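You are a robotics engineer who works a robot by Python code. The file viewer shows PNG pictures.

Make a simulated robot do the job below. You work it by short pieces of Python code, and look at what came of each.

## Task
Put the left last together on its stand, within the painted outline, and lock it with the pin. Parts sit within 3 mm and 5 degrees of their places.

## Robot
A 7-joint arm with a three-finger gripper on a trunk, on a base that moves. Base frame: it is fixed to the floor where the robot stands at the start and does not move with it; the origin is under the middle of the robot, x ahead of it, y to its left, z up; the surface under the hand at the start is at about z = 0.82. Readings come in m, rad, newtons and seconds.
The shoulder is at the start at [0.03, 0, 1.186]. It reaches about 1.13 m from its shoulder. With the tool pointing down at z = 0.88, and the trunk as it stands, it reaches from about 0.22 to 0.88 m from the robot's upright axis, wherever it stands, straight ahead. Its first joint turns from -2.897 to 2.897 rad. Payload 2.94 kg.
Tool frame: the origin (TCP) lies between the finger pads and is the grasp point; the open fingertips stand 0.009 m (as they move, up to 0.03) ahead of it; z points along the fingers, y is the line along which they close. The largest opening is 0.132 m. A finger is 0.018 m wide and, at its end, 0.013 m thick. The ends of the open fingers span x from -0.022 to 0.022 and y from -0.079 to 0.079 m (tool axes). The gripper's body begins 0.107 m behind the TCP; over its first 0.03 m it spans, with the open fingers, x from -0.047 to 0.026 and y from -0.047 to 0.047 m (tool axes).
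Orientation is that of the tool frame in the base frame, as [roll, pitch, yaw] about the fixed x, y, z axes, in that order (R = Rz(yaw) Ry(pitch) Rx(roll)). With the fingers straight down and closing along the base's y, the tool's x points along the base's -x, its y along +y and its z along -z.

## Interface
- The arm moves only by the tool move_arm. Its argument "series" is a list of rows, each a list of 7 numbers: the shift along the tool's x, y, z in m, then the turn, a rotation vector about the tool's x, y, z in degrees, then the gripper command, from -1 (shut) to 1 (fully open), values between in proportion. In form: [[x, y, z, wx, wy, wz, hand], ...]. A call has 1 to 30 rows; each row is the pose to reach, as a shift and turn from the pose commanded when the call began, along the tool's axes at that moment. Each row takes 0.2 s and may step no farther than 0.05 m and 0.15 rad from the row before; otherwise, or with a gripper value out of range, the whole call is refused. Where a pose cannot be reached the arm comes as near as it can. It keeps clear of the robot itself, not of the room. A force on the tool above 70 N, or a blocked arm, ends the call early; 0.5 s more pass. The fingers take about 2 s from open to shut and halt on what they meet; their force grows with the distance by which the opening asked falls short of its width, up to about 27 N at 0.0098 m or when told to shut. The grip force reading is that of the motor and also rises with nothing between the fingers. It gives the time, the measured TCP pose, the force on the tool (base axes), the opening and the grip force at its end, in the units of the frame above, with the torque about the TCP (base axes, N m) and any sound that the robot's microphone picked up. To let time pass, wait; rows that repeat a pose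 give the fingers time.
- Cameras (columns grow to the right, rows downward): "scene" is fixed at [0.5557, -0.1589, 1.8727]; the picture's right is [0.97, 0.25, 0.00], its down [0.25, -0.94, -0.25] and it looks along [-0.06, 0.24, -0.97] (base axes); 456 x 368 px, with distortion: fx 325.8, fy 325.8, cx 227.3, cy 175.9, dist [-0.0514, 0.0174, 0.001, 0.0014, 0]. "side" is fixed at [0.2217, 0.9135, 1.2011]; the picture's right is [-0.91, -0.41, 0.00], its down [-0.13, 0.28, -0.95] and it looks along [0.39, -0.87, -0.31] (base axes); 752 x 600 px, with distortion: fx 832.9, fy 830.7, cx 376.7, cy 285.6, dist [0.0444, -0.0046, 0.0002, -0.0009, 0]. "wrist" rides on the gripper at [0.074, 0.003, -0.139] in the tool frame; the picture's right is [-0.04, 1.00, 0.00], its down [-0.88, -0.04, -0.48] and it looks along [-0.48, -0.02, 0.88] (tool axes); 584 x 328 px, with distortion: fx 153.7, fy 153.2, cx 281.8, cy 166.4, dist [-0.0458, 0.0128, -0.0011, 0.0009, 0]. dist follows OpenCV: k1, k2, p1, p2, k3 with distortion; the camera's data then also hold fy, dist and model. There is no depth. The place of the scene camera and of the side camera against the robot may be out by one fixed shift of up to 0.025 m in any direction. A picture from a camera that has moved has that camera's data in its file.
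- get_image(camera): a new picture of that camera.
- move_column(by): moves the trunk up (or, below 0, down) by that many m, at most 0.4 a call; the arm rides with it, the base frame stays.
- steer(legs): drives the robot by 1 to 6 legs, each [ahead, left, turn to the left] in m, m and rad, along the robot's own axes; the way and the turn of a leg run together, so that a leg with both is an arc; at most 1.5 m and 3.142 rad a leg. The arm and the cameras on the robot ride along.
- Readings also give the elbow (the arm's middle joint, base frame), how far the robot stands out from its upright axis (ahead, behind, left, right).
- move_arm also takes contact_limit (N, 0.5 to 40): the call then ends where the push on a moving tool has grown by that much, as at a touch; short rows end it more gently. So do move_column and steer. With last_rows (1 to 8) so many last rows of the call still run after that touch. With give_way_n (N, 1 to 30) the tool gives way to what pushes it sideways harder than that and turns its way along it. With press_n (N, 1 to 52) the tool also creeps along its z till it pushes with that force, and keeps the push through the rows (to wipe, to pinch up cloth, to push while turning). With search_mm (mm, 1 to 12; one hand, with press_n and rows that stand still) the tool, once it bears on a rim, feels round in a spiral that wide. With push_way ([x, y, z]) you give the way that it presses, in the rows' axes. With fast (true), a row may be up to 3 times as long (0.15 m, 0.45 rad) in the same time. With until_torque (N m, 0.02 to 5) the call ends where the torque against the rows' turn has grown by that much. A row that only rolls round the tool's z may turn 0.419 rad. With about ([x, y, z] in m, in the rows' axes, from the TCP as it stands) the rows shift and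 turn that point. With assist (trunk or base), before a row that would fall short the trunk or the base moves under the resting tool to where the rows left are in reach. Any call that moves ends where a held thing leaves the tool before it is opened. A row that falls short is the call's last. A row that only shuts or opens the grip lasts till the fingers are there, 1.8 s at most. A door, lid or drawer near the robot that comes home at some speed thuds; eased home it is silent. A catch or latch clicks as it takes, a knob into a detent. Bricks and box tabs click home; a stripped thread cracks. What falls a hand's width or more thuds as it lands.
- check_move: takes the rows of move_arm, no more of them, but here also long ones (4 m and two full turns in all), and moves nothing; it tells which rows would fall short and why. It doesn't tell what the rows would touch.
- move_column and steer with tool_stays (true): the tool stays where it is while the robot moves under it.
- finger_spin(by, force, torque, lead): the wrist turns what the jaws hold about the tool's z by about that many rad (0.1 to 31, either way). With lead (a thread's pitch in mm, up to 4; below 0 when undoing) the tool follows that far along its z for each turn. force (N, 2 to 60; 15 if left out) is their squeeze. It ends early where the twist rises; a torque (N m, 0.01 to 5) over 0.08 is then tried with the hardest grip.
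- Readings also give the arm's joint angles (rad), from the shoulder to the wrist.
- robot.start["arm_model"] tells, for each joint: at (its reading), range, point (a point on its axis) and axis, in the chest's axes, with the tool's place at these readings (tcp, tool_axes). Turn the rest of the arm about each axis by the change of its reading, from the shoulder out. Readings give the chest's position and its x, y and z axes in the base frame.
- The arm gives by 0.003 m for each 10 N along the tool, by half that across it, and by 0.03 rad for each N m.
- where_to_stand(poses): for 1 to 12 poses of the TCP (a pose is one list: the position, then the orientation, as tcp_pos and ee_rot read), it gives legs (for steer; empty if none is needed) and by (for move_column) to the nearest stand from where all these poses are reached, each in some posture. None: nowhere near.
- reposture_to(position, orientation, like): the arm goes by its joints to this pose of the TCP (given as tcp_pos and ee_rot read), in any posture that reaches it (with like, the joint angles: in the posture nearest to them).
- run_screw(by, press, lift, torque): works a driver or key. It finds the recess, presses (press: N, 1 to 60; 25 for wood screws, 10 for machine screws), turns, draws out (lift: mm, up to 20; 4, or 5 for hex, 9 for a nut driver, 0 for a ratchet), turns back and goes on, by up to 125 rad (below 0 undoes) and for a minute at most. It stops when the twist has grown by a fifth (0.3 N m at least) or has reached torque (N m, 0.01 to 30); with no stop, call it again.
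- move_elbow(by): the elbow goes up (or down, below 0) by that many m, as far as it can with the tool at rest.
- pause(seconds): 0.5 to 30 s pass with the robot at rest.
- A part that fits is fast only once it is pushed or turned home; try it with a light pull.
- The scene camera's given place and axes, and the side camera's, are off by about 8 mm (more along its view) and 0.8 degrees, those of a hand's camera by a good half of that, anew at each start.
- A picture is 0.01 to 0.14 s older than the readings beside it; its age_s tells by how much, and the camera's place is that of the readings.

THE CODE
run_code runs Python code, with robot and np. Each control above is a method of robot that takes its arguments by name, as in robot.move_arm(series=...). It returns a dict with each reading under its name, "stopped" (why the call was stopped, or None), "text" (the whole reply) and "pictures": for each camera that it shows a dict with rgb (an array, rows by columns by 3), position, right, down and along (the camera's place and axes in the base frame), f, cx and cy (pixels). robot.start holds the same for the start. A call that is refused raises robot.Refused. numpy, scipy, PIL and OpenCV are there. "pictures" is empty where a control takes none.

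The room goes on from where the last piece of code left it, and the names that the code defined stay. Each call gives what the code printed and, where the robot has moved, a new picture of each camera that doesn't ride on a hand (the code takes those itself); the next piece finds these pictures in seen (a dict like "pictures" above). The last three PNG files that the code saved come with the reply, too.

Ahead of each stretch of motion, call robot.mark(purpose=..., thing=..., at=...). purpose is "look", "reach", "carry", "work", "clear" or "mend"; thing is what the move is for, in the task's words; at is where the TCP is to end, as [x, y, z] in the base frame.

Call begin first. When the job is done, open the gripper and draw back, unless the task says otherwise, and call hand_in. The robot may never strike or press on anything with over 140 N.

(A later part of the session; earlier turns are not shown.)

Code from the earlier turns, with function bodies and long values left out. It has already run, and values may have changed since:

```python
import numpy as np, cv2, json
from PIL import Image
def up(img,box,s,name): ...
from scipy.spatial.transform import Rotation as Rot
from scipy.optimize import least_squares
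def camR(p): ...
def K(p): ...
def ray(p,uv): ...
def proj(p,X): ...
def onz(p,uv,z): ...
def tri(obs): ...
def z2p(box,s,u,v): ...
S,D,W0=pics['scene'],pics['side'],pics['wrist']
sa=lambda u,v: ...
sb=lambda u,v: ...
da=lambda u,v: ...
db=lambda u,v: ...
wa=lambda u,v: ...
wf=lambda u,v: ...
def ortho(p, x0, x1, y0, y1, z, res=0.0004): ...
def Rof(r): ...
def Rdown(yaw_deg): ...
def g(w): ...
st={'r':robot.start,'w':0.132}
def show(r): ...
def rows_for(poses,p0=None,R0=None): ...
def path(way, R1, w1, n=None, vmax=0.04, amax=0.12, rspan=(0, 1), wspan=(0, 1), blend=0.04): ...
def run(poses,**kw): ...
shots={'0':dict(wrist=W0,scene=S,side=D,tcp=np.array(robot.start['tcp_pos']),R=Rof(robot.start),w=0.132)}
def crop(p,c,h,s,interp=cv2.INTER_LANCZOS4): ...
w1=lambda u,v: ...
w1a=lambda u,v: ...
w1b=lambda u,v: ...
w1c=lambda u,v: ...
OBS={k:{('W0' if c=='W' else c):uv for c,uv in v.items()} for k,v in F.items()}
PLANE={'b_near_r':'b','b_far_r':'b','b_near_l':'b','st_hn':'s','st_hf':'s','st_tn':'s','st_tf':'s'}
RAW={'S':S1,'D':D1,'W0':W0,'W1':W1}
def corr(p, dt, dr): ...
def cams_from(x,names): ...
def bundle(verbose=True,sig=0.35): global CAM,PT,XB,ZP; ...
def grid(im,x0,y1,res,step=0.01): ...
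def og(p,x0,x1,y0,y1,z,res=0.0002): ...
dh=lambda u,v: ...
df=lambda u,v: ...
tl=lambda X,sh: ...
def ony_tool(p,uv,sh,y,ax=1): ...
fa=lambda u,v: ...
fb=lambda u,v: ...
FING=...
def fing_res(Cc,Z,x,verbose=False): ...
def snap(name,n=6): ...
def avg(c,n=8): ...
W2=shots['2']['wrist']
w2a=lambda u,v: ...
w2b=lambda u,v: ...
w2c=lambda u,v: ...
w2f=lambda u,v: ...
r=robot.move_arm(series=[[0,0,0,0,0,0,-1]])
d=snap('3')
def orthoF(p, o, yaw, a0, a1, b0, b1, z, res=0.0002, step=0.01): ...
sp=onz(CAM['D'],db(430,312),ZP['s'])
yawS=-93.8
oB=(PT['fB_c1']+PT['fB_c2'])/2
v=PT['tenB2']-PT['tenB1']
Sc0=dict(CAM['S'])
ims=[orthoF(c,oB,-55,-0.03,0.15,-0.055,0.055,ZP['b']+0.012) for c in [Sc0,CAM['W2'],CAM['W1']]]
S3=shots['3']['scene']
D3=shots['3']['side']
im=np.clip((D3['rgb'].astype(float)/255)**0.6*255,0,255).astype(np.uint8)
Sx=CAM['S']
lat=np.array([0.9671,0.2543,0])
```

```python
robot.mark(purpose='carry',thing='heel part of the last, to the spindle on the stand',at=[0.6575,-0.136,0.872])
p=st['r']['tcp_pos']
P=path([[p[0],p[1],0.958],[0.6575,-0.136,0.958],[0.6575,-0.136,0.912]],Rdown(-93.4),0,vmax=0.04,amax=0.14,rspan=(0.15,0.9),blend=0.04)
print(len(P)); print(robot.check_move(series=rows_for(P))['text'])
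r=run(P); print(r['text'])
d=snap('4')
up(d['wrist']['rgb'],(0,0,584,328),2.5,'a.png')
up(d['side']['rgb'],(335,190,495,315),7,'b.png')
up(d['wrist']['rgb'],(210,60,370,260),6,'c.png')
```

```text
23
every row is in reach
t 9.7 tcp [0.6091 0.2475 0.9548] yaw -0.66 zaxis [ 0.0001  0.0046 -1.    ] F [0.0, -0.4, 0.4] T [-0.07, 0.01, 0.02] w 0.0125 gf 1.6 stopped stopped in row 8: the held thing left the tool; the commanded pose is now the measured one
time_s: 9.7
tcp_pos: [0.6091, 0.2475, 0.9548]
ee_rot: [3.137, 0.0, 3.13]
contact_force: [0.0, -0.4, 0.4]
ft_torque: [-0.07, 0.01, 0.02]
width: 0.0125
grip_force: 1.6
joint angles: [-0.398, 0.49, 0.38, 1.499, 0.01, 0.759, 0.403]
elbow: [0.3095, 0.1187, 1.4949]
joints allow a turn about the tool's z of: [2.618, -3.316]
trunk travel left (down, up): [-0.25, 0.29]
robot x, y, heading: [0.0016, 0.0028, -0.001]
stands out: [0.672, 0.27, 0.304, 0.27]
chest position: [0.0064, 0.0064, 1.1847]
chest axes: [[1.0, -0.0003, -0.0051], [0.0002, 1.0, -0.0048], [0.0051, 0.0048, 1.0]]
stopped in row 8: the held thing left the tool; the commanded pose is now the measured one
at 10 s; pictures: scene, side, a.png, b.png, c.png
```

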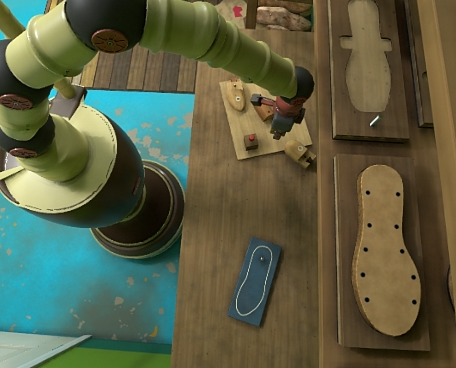

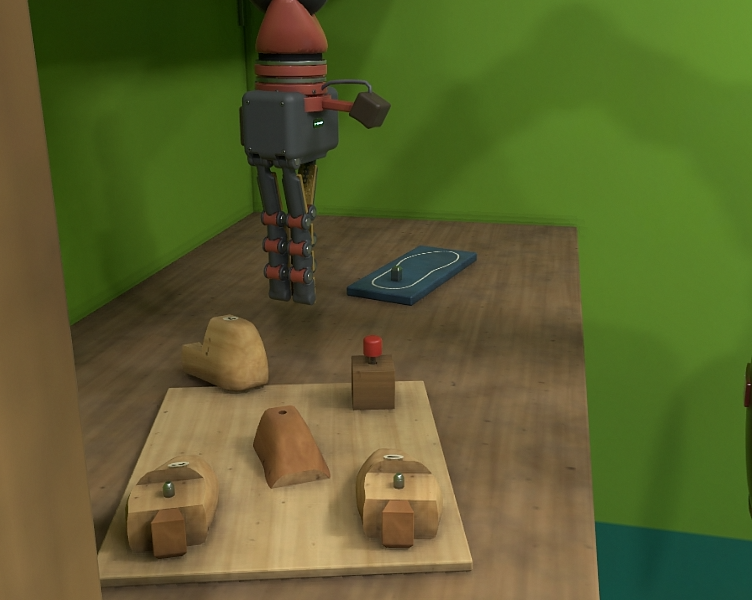

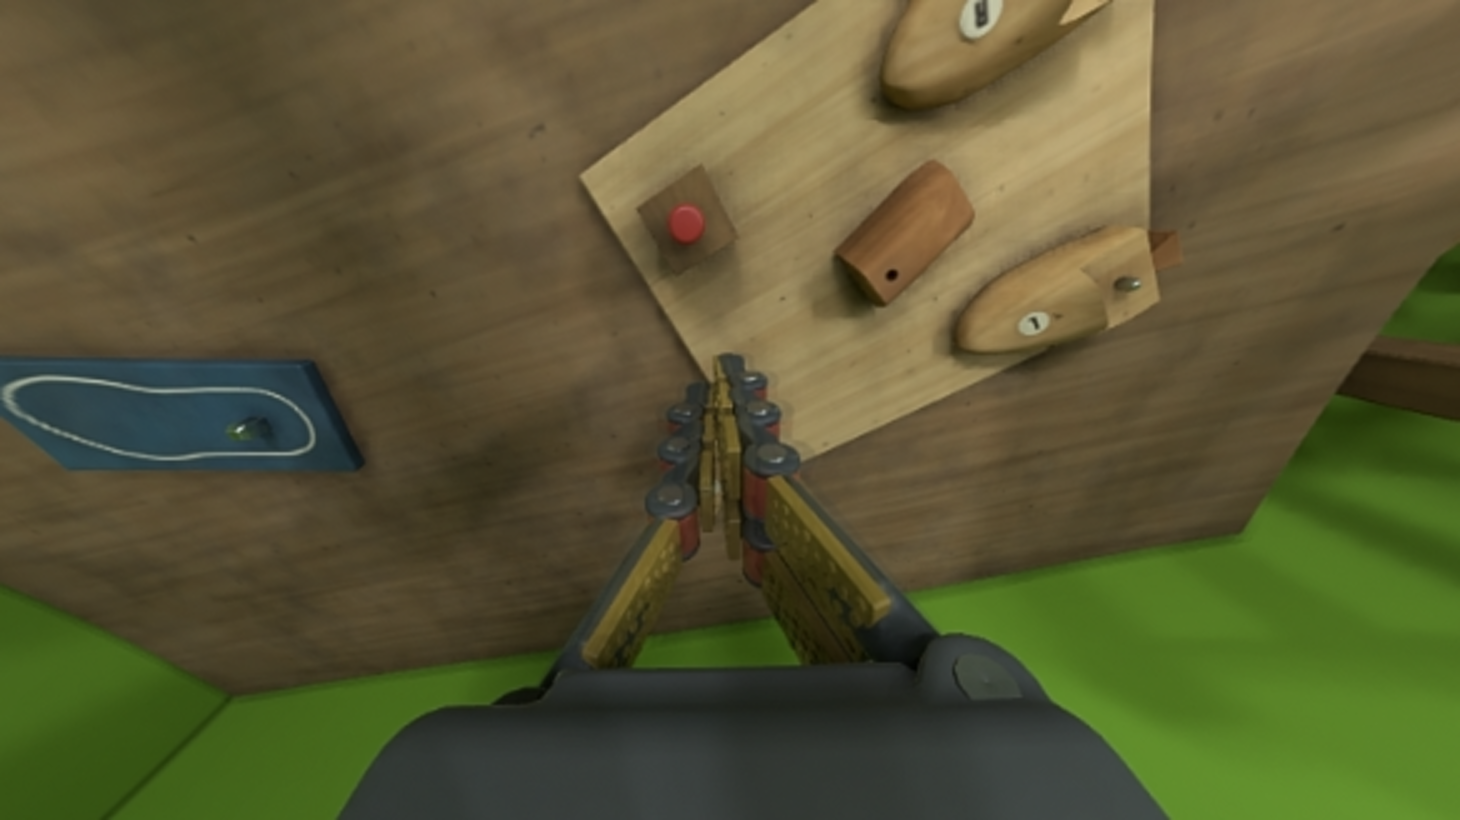

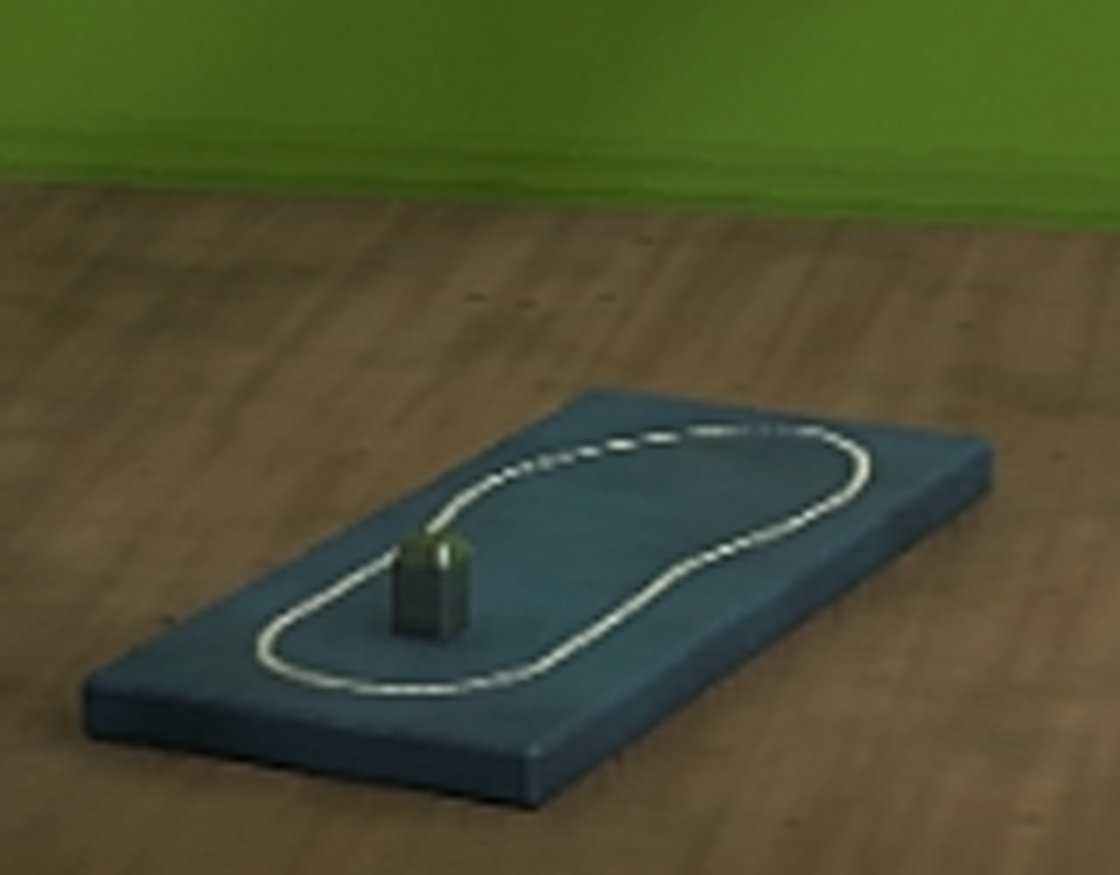

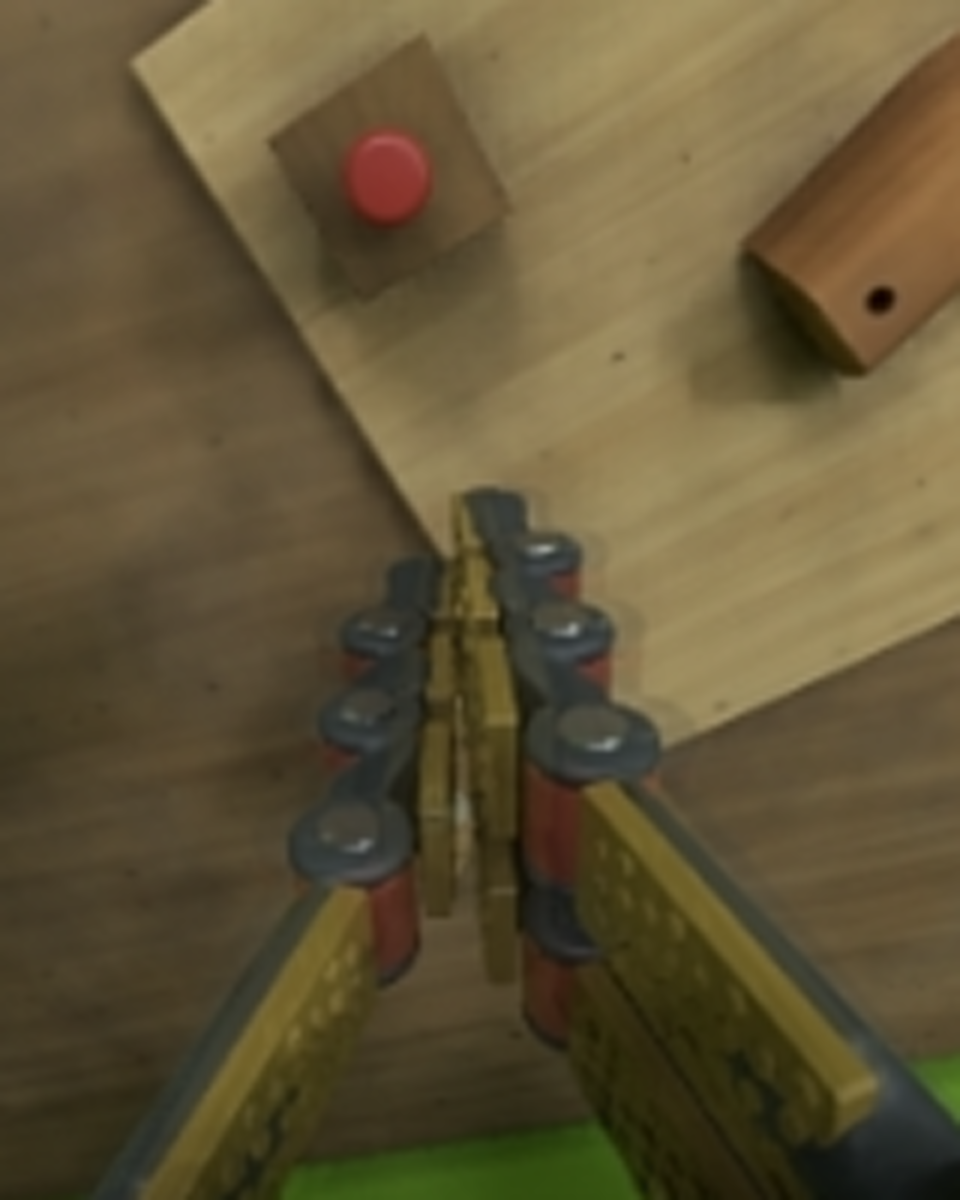

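```python
d=snap('4'); S4,D4,W4=d['scene'],d['side'],d['wrist']
up(S4['rgb'],(260,115,335,180),14,'a.png')
up(D4['rgb'],(160,300,310,410),9,'b.png')
def enh(p,lo=30,hi=150):
    gch=cv2.GaussianBlur(p['rgb'][...,1].astype(float),(0,0),1.5)
    return cv2.applyColorMap(np.clip((gch-lo)/(hi-lo)*255,0,255).astype(np.uint8),cv2.COLORMAP_TURBO)[...,::-1]
im=np.vstack([enh(D)[:340],enh(D3)[:340]])
Image.fromarray(cv2.resize(im,None,fx=1.8,fy=1.8)).save('c.png')
```

```text
at 10 s; pictures: a.png, b.png, c.png
```

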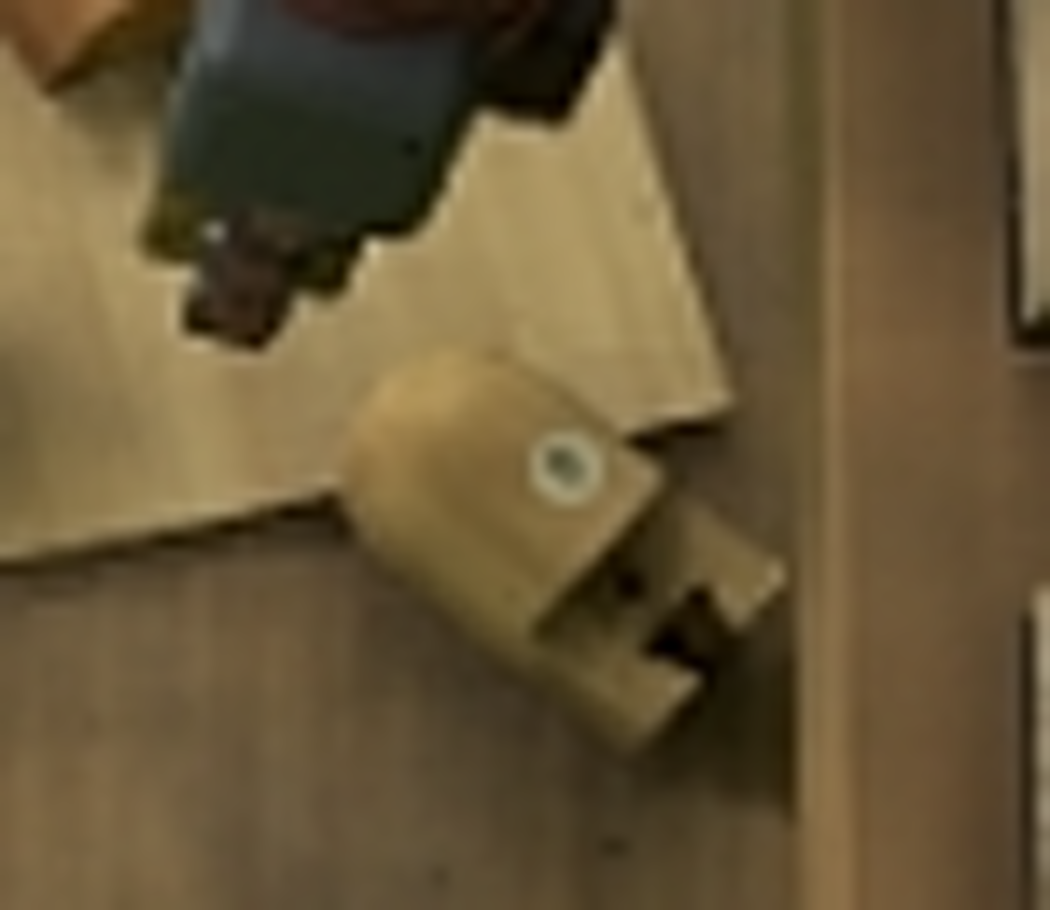

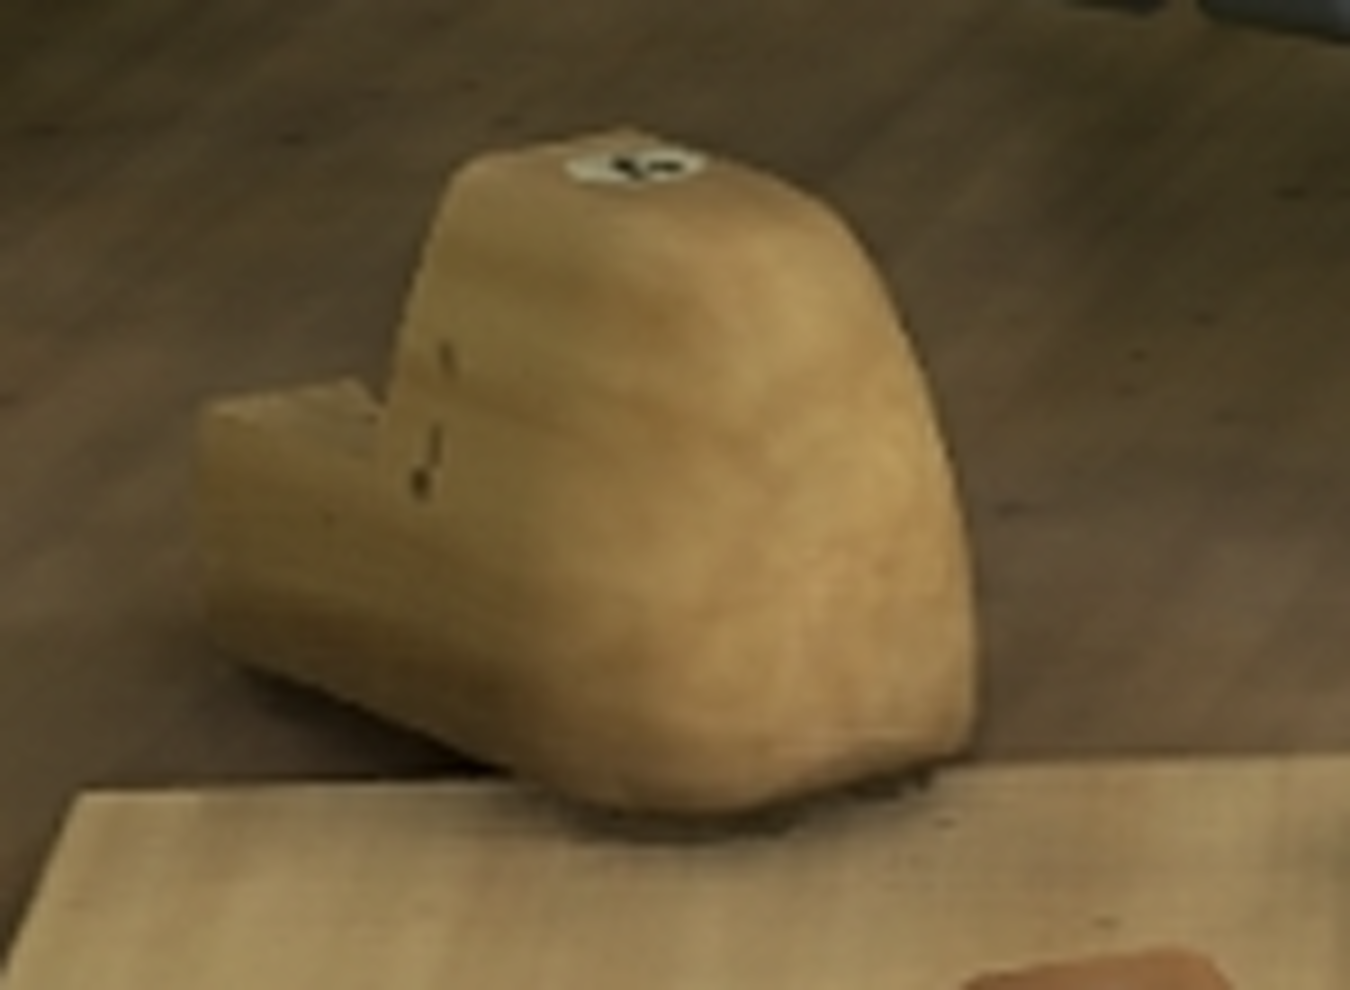

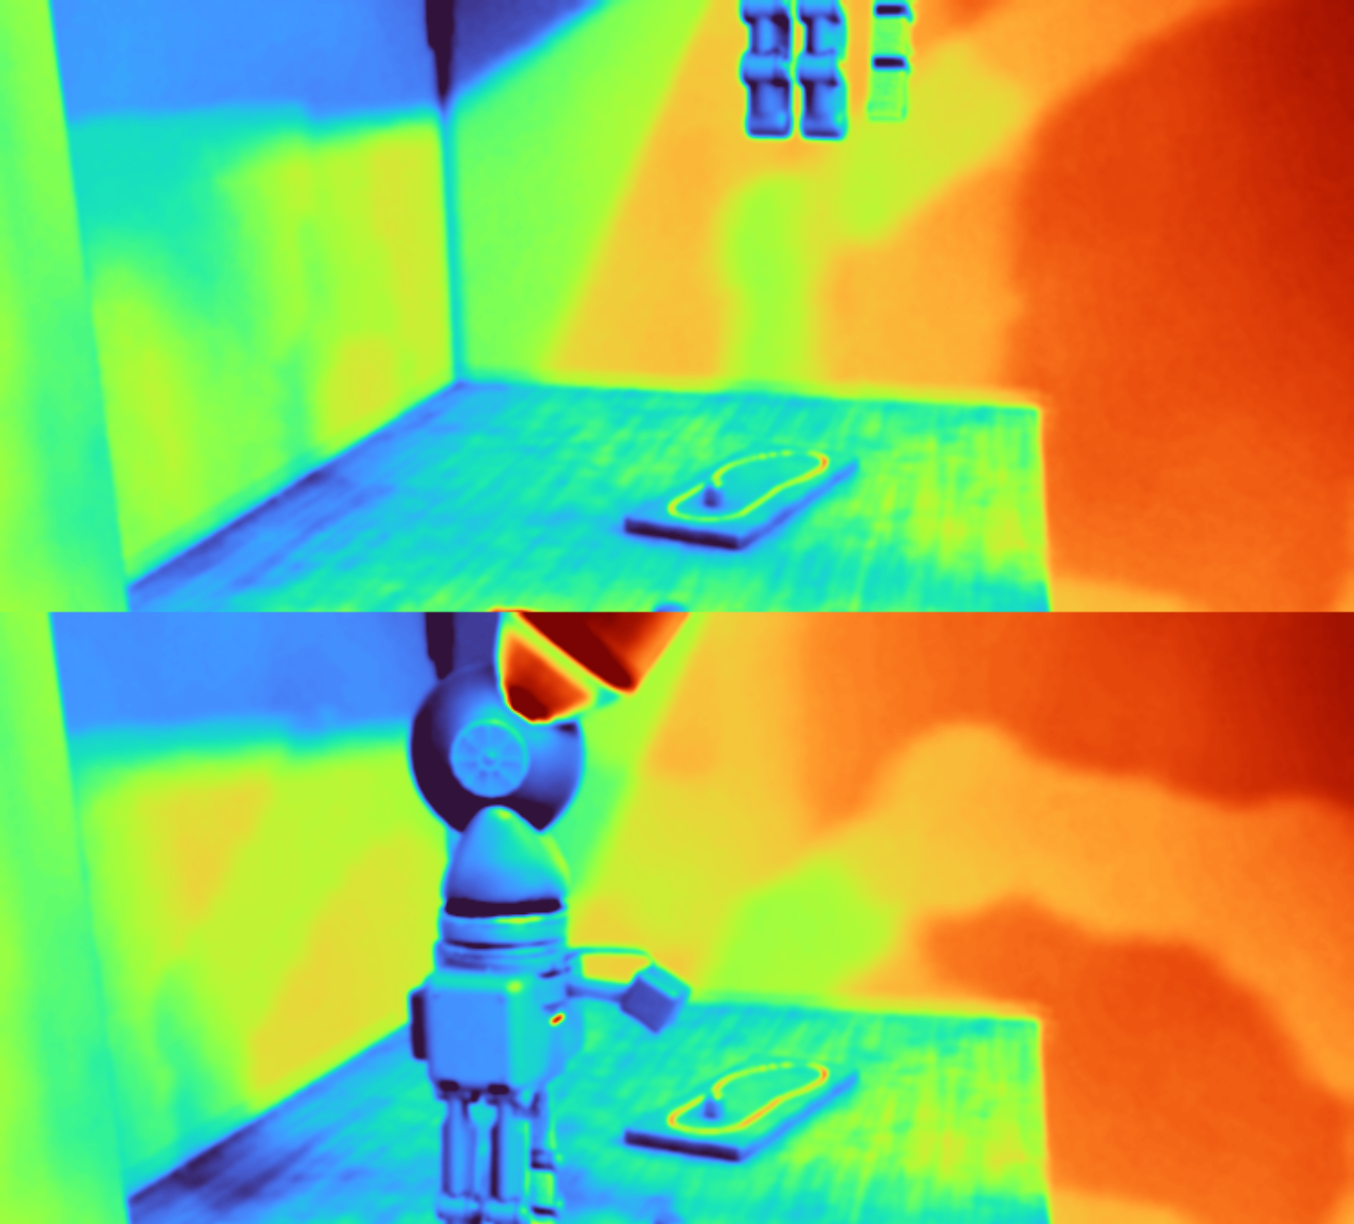

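```python
c1=np.array([1.1169,-0.4881,0.82]);c2=np.array([0.4962,-0.594,0.82]); nW=np.cross(c1-c2,[0,0,1]); nW/=np.linalg.norm(nW)
dd=ray(CAM['D'],[412.,-48.]); X=CAM['D']['position']+dd*((c1-CAM['D']['position'])@nW)/(dd@nW); print('shelf edge at far wall',X,'scene px',proj(CAM['S'],X),'perp',(X-CAM['S']['position'])@np.array([0.98,0.2,0]))
# heel model in own frame: origin on the sole under the joint face's middle, a along toe, b left
yh=np.radians(6.8); oh=np.r_[(PT['h_m+'][:2]+PT['h_m-'][:2])/2,ZP['b']]; Rh=Rot.from_euler('z',yh).as_matrix()
HM={k:Rh.T@(PT[k]-oh) for k in ['h_f+','h_f-','h_m+','h_m-','h_b+','h_b-','heel_lab']}
HM['hole']=Rh.T@(onz(CAM['D'],dh(352,332),ZP['b']+0.032)-oh)
def onplane(p,uv,o,n):
    d=ray(p,uv); return p['position']+d*((o-p['position'])@n)/(d@n)
for k,uv,bb in [('knot',dh(430,425),0.0255),('knot2',dh(440,318),0.023)]:
    HM[k]=Rh.T@(onplane(CAM['D'],uv,oh+Rh@np.array([0,bb,0]),Rh[:,1])-oh)
HM['step+']=Rh.T@(onz(CAM['D'],dh(358,415),ZP['b']+0.032)-oh)
for k,v in HM.items(): print(k,v)
s4=lambda u,v:z2p((260,115),14,u,v); d4=lambda u,v:z2p((160,300),9,u,v)
ob=[('S','heel_lab',s4(566,466)),('S','h_f+',s4(785,575)),('S','h_f-',s4(632,738)),('S','hole',s4(627,583)),('S','h_m+',s4(735,632)),('S','h_m-',s4(700,678)),
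    ('D','heel_lab',d4(638,165)),('D','h_f+',d4(203,408)),('D','knot',d4(420,483)),('D','knot2',d4(447,357)),('D','step+',d4(375,462)),('D','h_m+',d4(350,378))]
def fitpose(M,ob,x0,cams=None):
    cams=cams or CAM
    def f(x):
        R=Rot.from_euler('xyz',x[3:]).as_matrix()
        return np.concatenate([proj(cams[c],x[:3]+R@M[k])-uv for c,k,uv in ob])
    s=least_squares(f,x0,loss='soft_l1'); print(s.x[:3],np.degrees(s.x[3:]),np.round(f(s.x),1)); return s.x[:3],Rot.from_euler('xyz',s.x[3:]).as_matrix()
oH,RH=fitpose(HM,ob,[0.74,0.2,0.82,0,0.1,-0.5])
print('grip centre',oH+RH@np.array([-0.055,0,0.02]))
```

```text
shelf edge at far wall [ 0.8018 -0.5419  1.2931] scene px [325.9724 583.1075] perp 0.15862736402344094
h_f+ [0.0009 0.0257 0.0317]
h_f- [-0.0008 -0.0234  0.0329]
h_m+ [-0.0003  0.0075  0.0325]
h_m- [ 0.0003 -0.0075  0.0315]
h_b+ [-0.0143  0.0115  0.0325]
h_b- [-0.0138 -0.0105  0.0319]
heel_lab [-0.0561  0.0002  0.0665]
hole [-0.0249 -0.0007  0.032 ]
knot [-0.048   0.0255  0.0326]
knot2 [-0.0491  0.023   0.047 ]
step+ [-0.037  0.024  0.032]
[0.7394 0.2224 0.8254] [  5.1105   5.6249 -25.2073] [-0.   0.   0.3 -0.1  1.6 -0.8  0.4  0.3  0.2 -0.3 -0.1  0.1  0.4  0.1  0.5  0.1 -0.2 -0.2 -1.  -0.2  0.7  0.4  0.1  0. ]
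grip centre [0.6909 0.2432 0.8506]
at 10 s; pictures: none, as the robot has not moved
```

```python
AM=robot.start['arm_model']
def fk(q,chest):
    P=np.array(AM['point']+[AM['tcp']],float);A=np.array(AM['axis'],float);T=np.array(AM['tool_axes'],float).T
    for i in range(7):
        R=Rot.from_rotvec(A[i]/np.linalg.norm(A[i])*(q[i]-AM['at'][i])).as_matrix()
        P[i+1:]=(P[i+1:]-P[i])@R.T+P[i];A[i+1:]=A[i+1:]@R.T;T=R@T
    return P+chest,A,T
def ik(q,chest,p,R):
    q=np.array(q,float)
    for it in range(60):
        P,A,T=fk(q,chest); e=np.r_[p-P[7],Rot.from_matrix(R@T.T).as_rotvec()]
        if np.linalg.norm(e)<1e-5: break
        J=np.array([np.r_[np.cross(A[i],P[7]-P[i]),A[i]] for i in range(7)]).T
        dq=np.linalg.pinv(J)@e; q+=dq*min(1,0.1/np.abs(dq).max())
    return q
def shelf_clear(q,chest):
    P,A,T=fk(q,chest); pts=np.array([P[5]+(P[4]-P[5])*t for t in np.linspace(0,1,30)]+[P[3]])
    u=0.155-((pts-np.array([0.563,-0.159,0]))@np.array([0.98,0.2,0])); v=1.28-pts[:,2]
    dist=np.where((u>0)&(v>0),np.hypot(u,v),np.maximum(u,v)); return (dist-0.045).min()
q0=st['r']['joint angles']; ch=np.array(st['r']['chest position']); print(fk(q0,ch)[0][7],st['r']['tcp_pos'],'now',shelf_clear(q0,ch))
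RG=RH@np.diag([-1.,1,-1]); pG=oH+RH@np.array([-0.055,0,0.029])
print(pG)
for by in [0,-0.1,-0.15,-0.2,-0.25]:
    c=ch+[0,0,by]; q=ik(q0,c,np.array(st['r']['tcp_pos']),Rof(st['r']))
    o=[]
    for p,R in [(pG,RG),(pG+[0,0,0.03],RG),(pG+[0,0,0.06],RG),(pG+[-0.04,0.02,0.06],RG),(np.array([0.595,0.47,0.86]),Rdown(-55)),(np.array([0.595,0.47,0.93]),Rdown(-55))]:
        qq=ik(q,c,p,R); o.append(shelf_clear(qq,c))
    print(by,np.round(o,3),np.round(ik(q,c,pG,RG),2))
```

```text
[0.6082 0.2481 0.9633] [0.6091, 0.2475, 0.9548] now 0.012993058831909751
[0.6913 0.2421 0.8595]
0 [ 0.022  0.006 -0.012  0.006  0.06   0.016] [-0.3   0.82  0.34  1.21  0.18  0.8   0.61]
-0.1 [0.041 0.023 0.003 0.018 0.073 0.024] [-0.3   0.7   0.29  1.25  0.16  0.93  0.64]
-0.15 [0.052 0.032 0.012 0.024 0.08  0.028] [-0.3   0.65  0.26  1.25  0.16  1.    0.66]
-0.2 [0.062 0.042 0.02  0.031 0.087 0.031] [-0.3   0.61  0.22  1.24  0.15  1.08  0.67]
-0.25 [0.073 0.051 0.028 0.036 0.094 0.034] [-0.3   0.59  0.19  1.22  0.14  1.17  0.68]
at 10 s; pictures: none, as the robot has not moved
```

```python
sh=shots['3']
print('grip 3 tip',ony_tool(CAM['D'],dh(345,604),sh,0.0265+0.011),ony_tool(CAM['D'],dh(345,604),sh,0.0265+0.005))
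sh=shots['1']
print('shot 1 tip',ony_tool(CAM['D'],df(250,1052),sh,0.0477+0.011),ony_tool(CAM['D'],df(425,1064),sh,0.0477+0.011))
sh=shots['0']
up(D['rgb'],(400,20,520,90),10,'a.png')
up(D4['rgb'],(250,240,340,320),10,'b.png')
up(shots['2']['side']['rgb'],(210,355,350,430),10,'c.png')
```

```text
grip 3 tip [-0.0132  0.0375  0.0253] [-0.016   0.0315  0.0285]
shot 1 tip [-0.0127  0.0587  0.0188] [0.0132 0.0587 0.0185]
at 10 s; pictures: a.png, b.png, c.png
```

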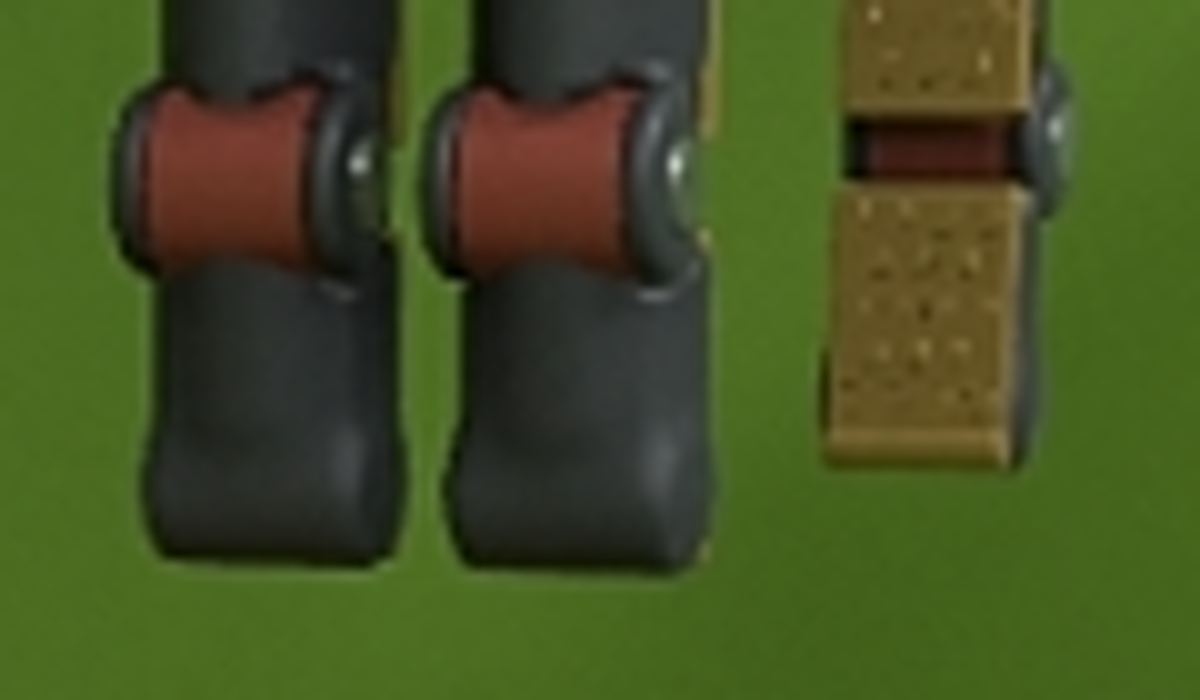

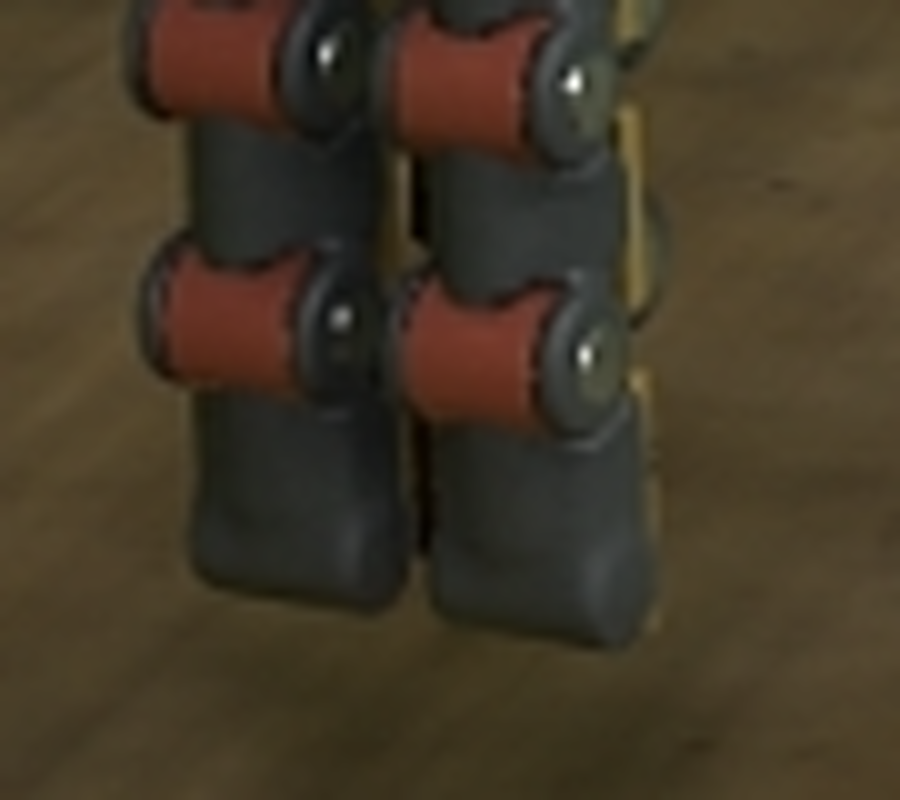

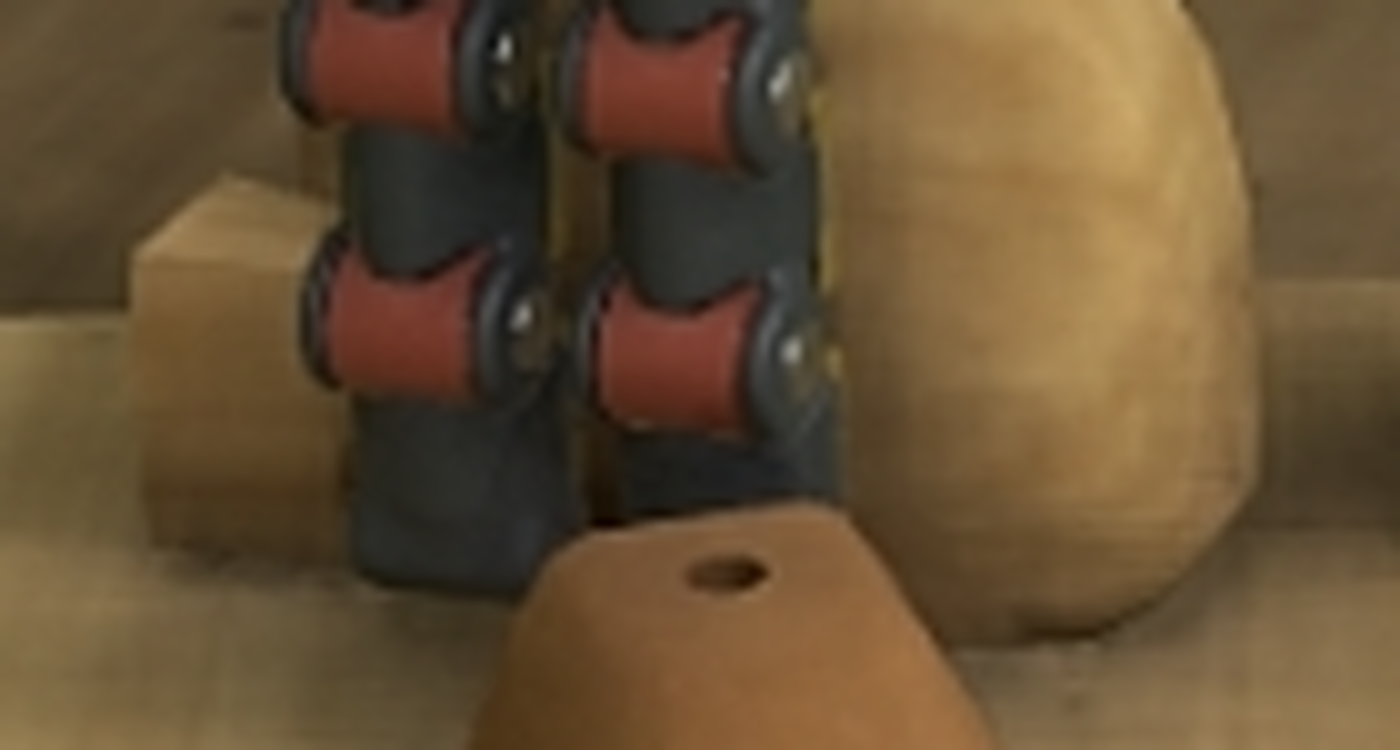

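```python
print('tip at full opening',ony_tool(CAM['D'],z2p((400,20),10,915,464),shots['0'],-0.066))
pG=oH+RH@np.array([-0.055,0,0.0285])
robot.mark(purpose='mend',thing='heel part of the last, which slipped and lies under the shelf',at=[float(x) for x in pG])
r=robot.move_column(by=-0.15,tool_stays=True); st['r']=r; show(r)
print('clear',shelf_clear(r['joint angles'],np.array(r['chest position'])))
pre=pG+RH@np.array([-0.02,0,0.045])
st['w']=0.082
P=path([pre],RG,0.082,n=9)
r=run(P); print(r['text']); print('clear',shelf_clear(r['joint angles'],np.array(r['chest position'])))
d=snap('5')
up(d['wrist']['rgb'],(0,0,584,328),2.5,'a.png')
up(d['wrist']['rgb'],(220,110,360,240),9,'b.png')
```

```text
tip at full opening [ 0.0011 -0.066   0.0058]
t 12.9 tcp [0.6108 0.2453 0.9569] yaw -0.78 zaxis [ 0.0032  0.0116 -0.9999] F [-0.4, -0.2, -0.7] T [0.01, -0.04, 0.0] w 0.0001 gf 21.9 stopped None
clear 0.015817539120068898
t 15.0 tcp [0.6757 0.2442 0.9045] yaw -25.19 zaxis [-0.0474  0.119  -0.9918] F [-0.1, 0.0, -0.1] T [0.04, 0.01, -0.04] w 0.0812 gf 0.0 stopped None
time_s: 15.0
tcp_pos: [0.6757, 0.2442, 0.9045]
ee_rot: [3.054, -0.094, 2.702]
contact_force: [-0.1, 0.0, -0.1]
ft_torque: [0.04, 0.01, -0.04]
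width: 0.0812
grip_force: 0.0
joint angles: [-0.312, 0.541, 0.286, 1.279, 0.147, 1.04, 0.679]
elbow: [0.3204, 0.0944, 1.3527]
joints allow a turn about the tool's z of: [2.269, -3.665]
trunk travel left (down, up): [-0.1, 0.44]
robot x, y, heading: [0.0016, 0.0028, -0.001]
stands out: [0.745, 0.27, 0.306, 0.27]
chest position: [0.0058, 0.0025, 1.0373]
chest axes: [[1.0, 0.0, -0.0056], [0.0, 1.0, -0.0025], [0.0056, 0.0025, 1.0]]
clear 0.02412677748750687
at 15 s; pictures: scene, side, a.png, b.png
```

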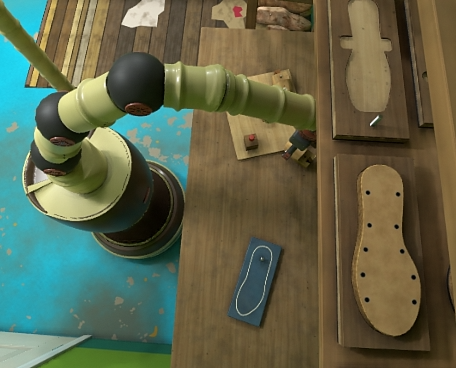

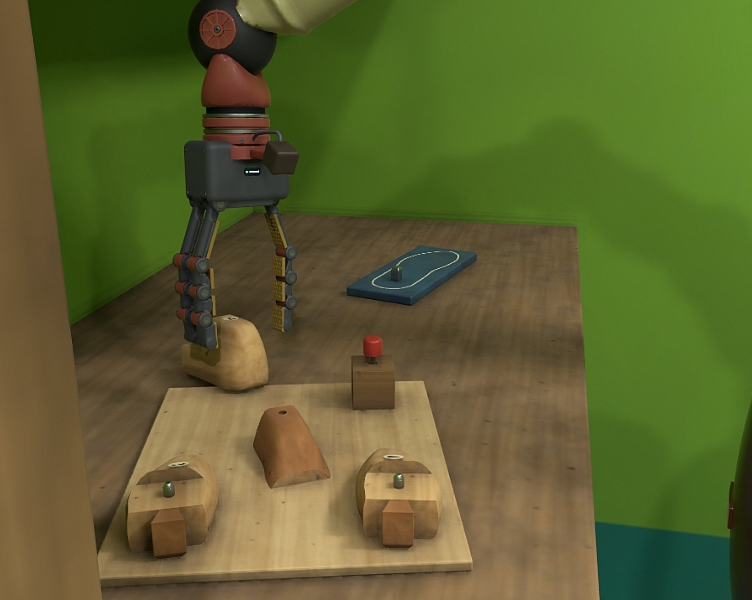

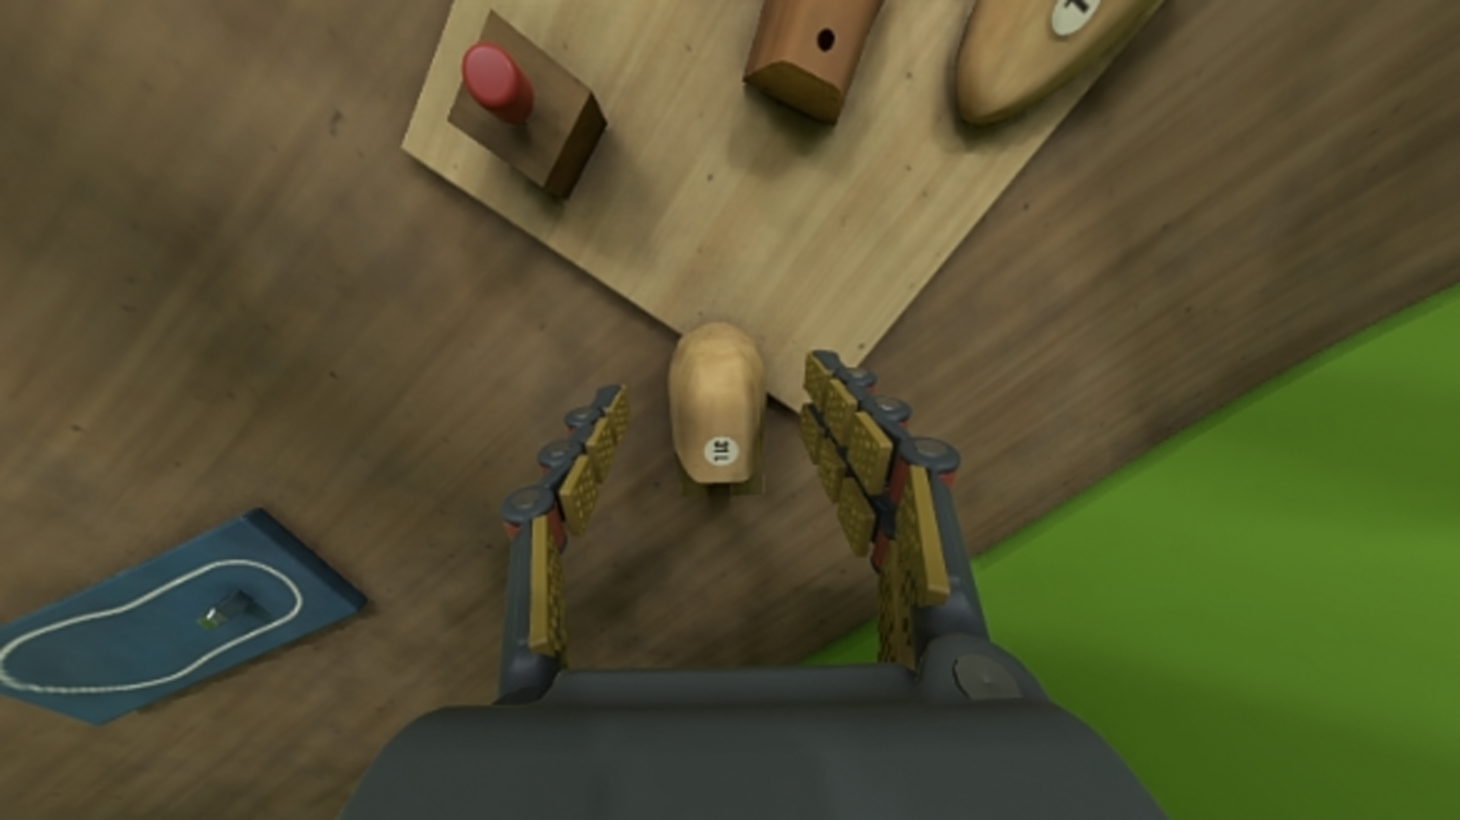

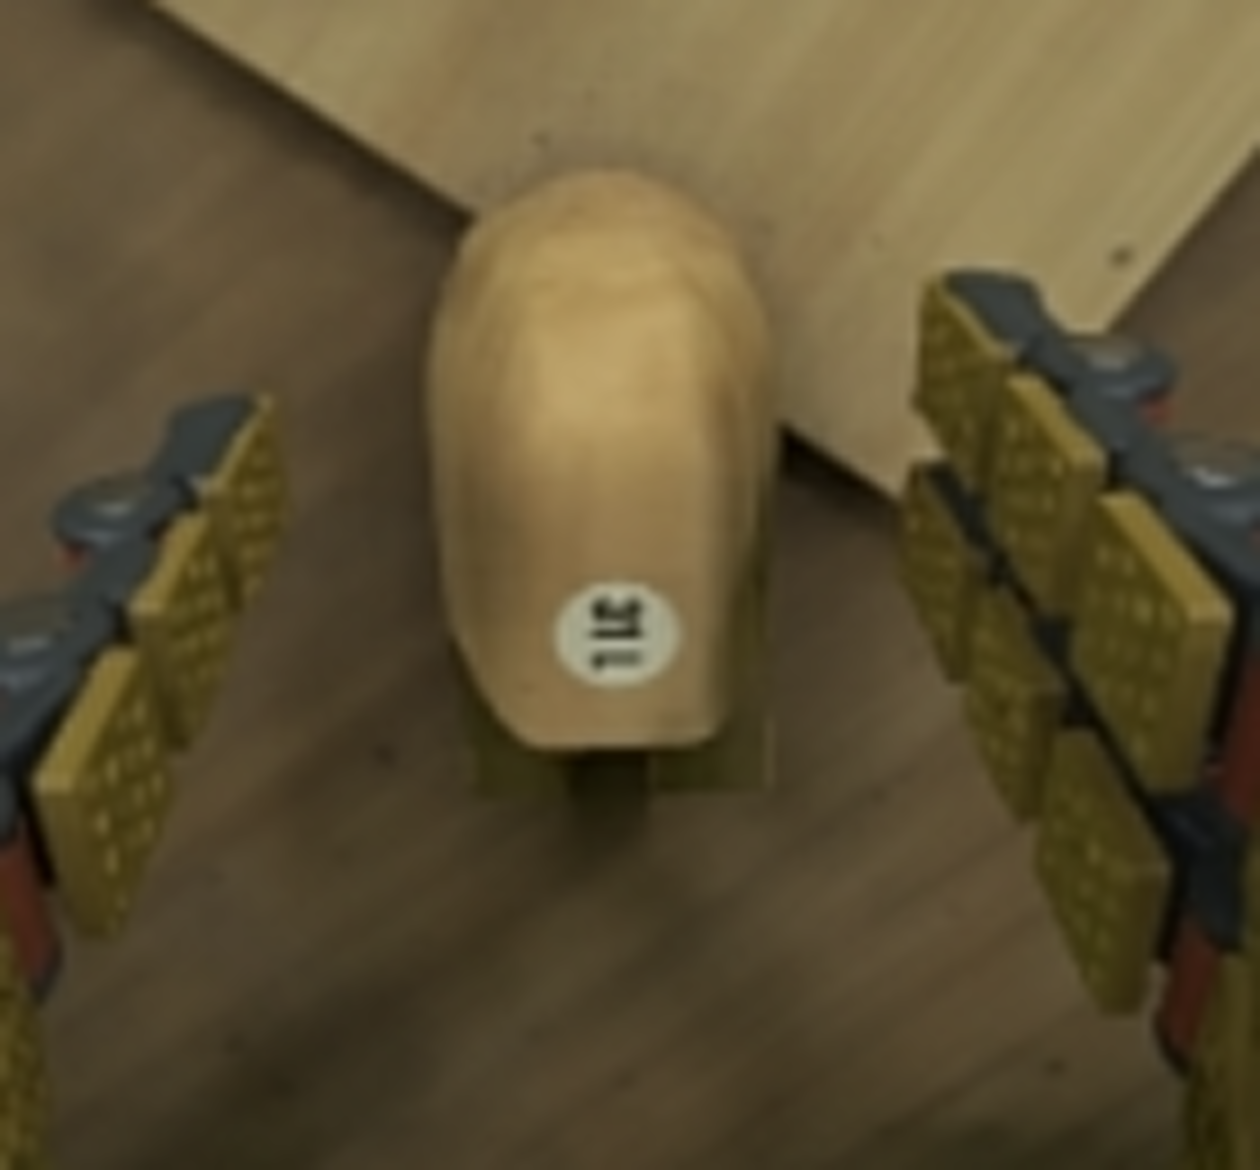

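```python
W5=shots['5']['wrist']; W4=shots['4']['wrist']
up(W5['rgb'],(150,0,450,90),5,'a.png')
up(W5['rgb'],(0,195,160,295),9,'b.png')
up(W4['rgb'],(320,50,490,155),9,'c.png')
```

```text
at 15 s; pictures: a.png, b.png, c.png
```

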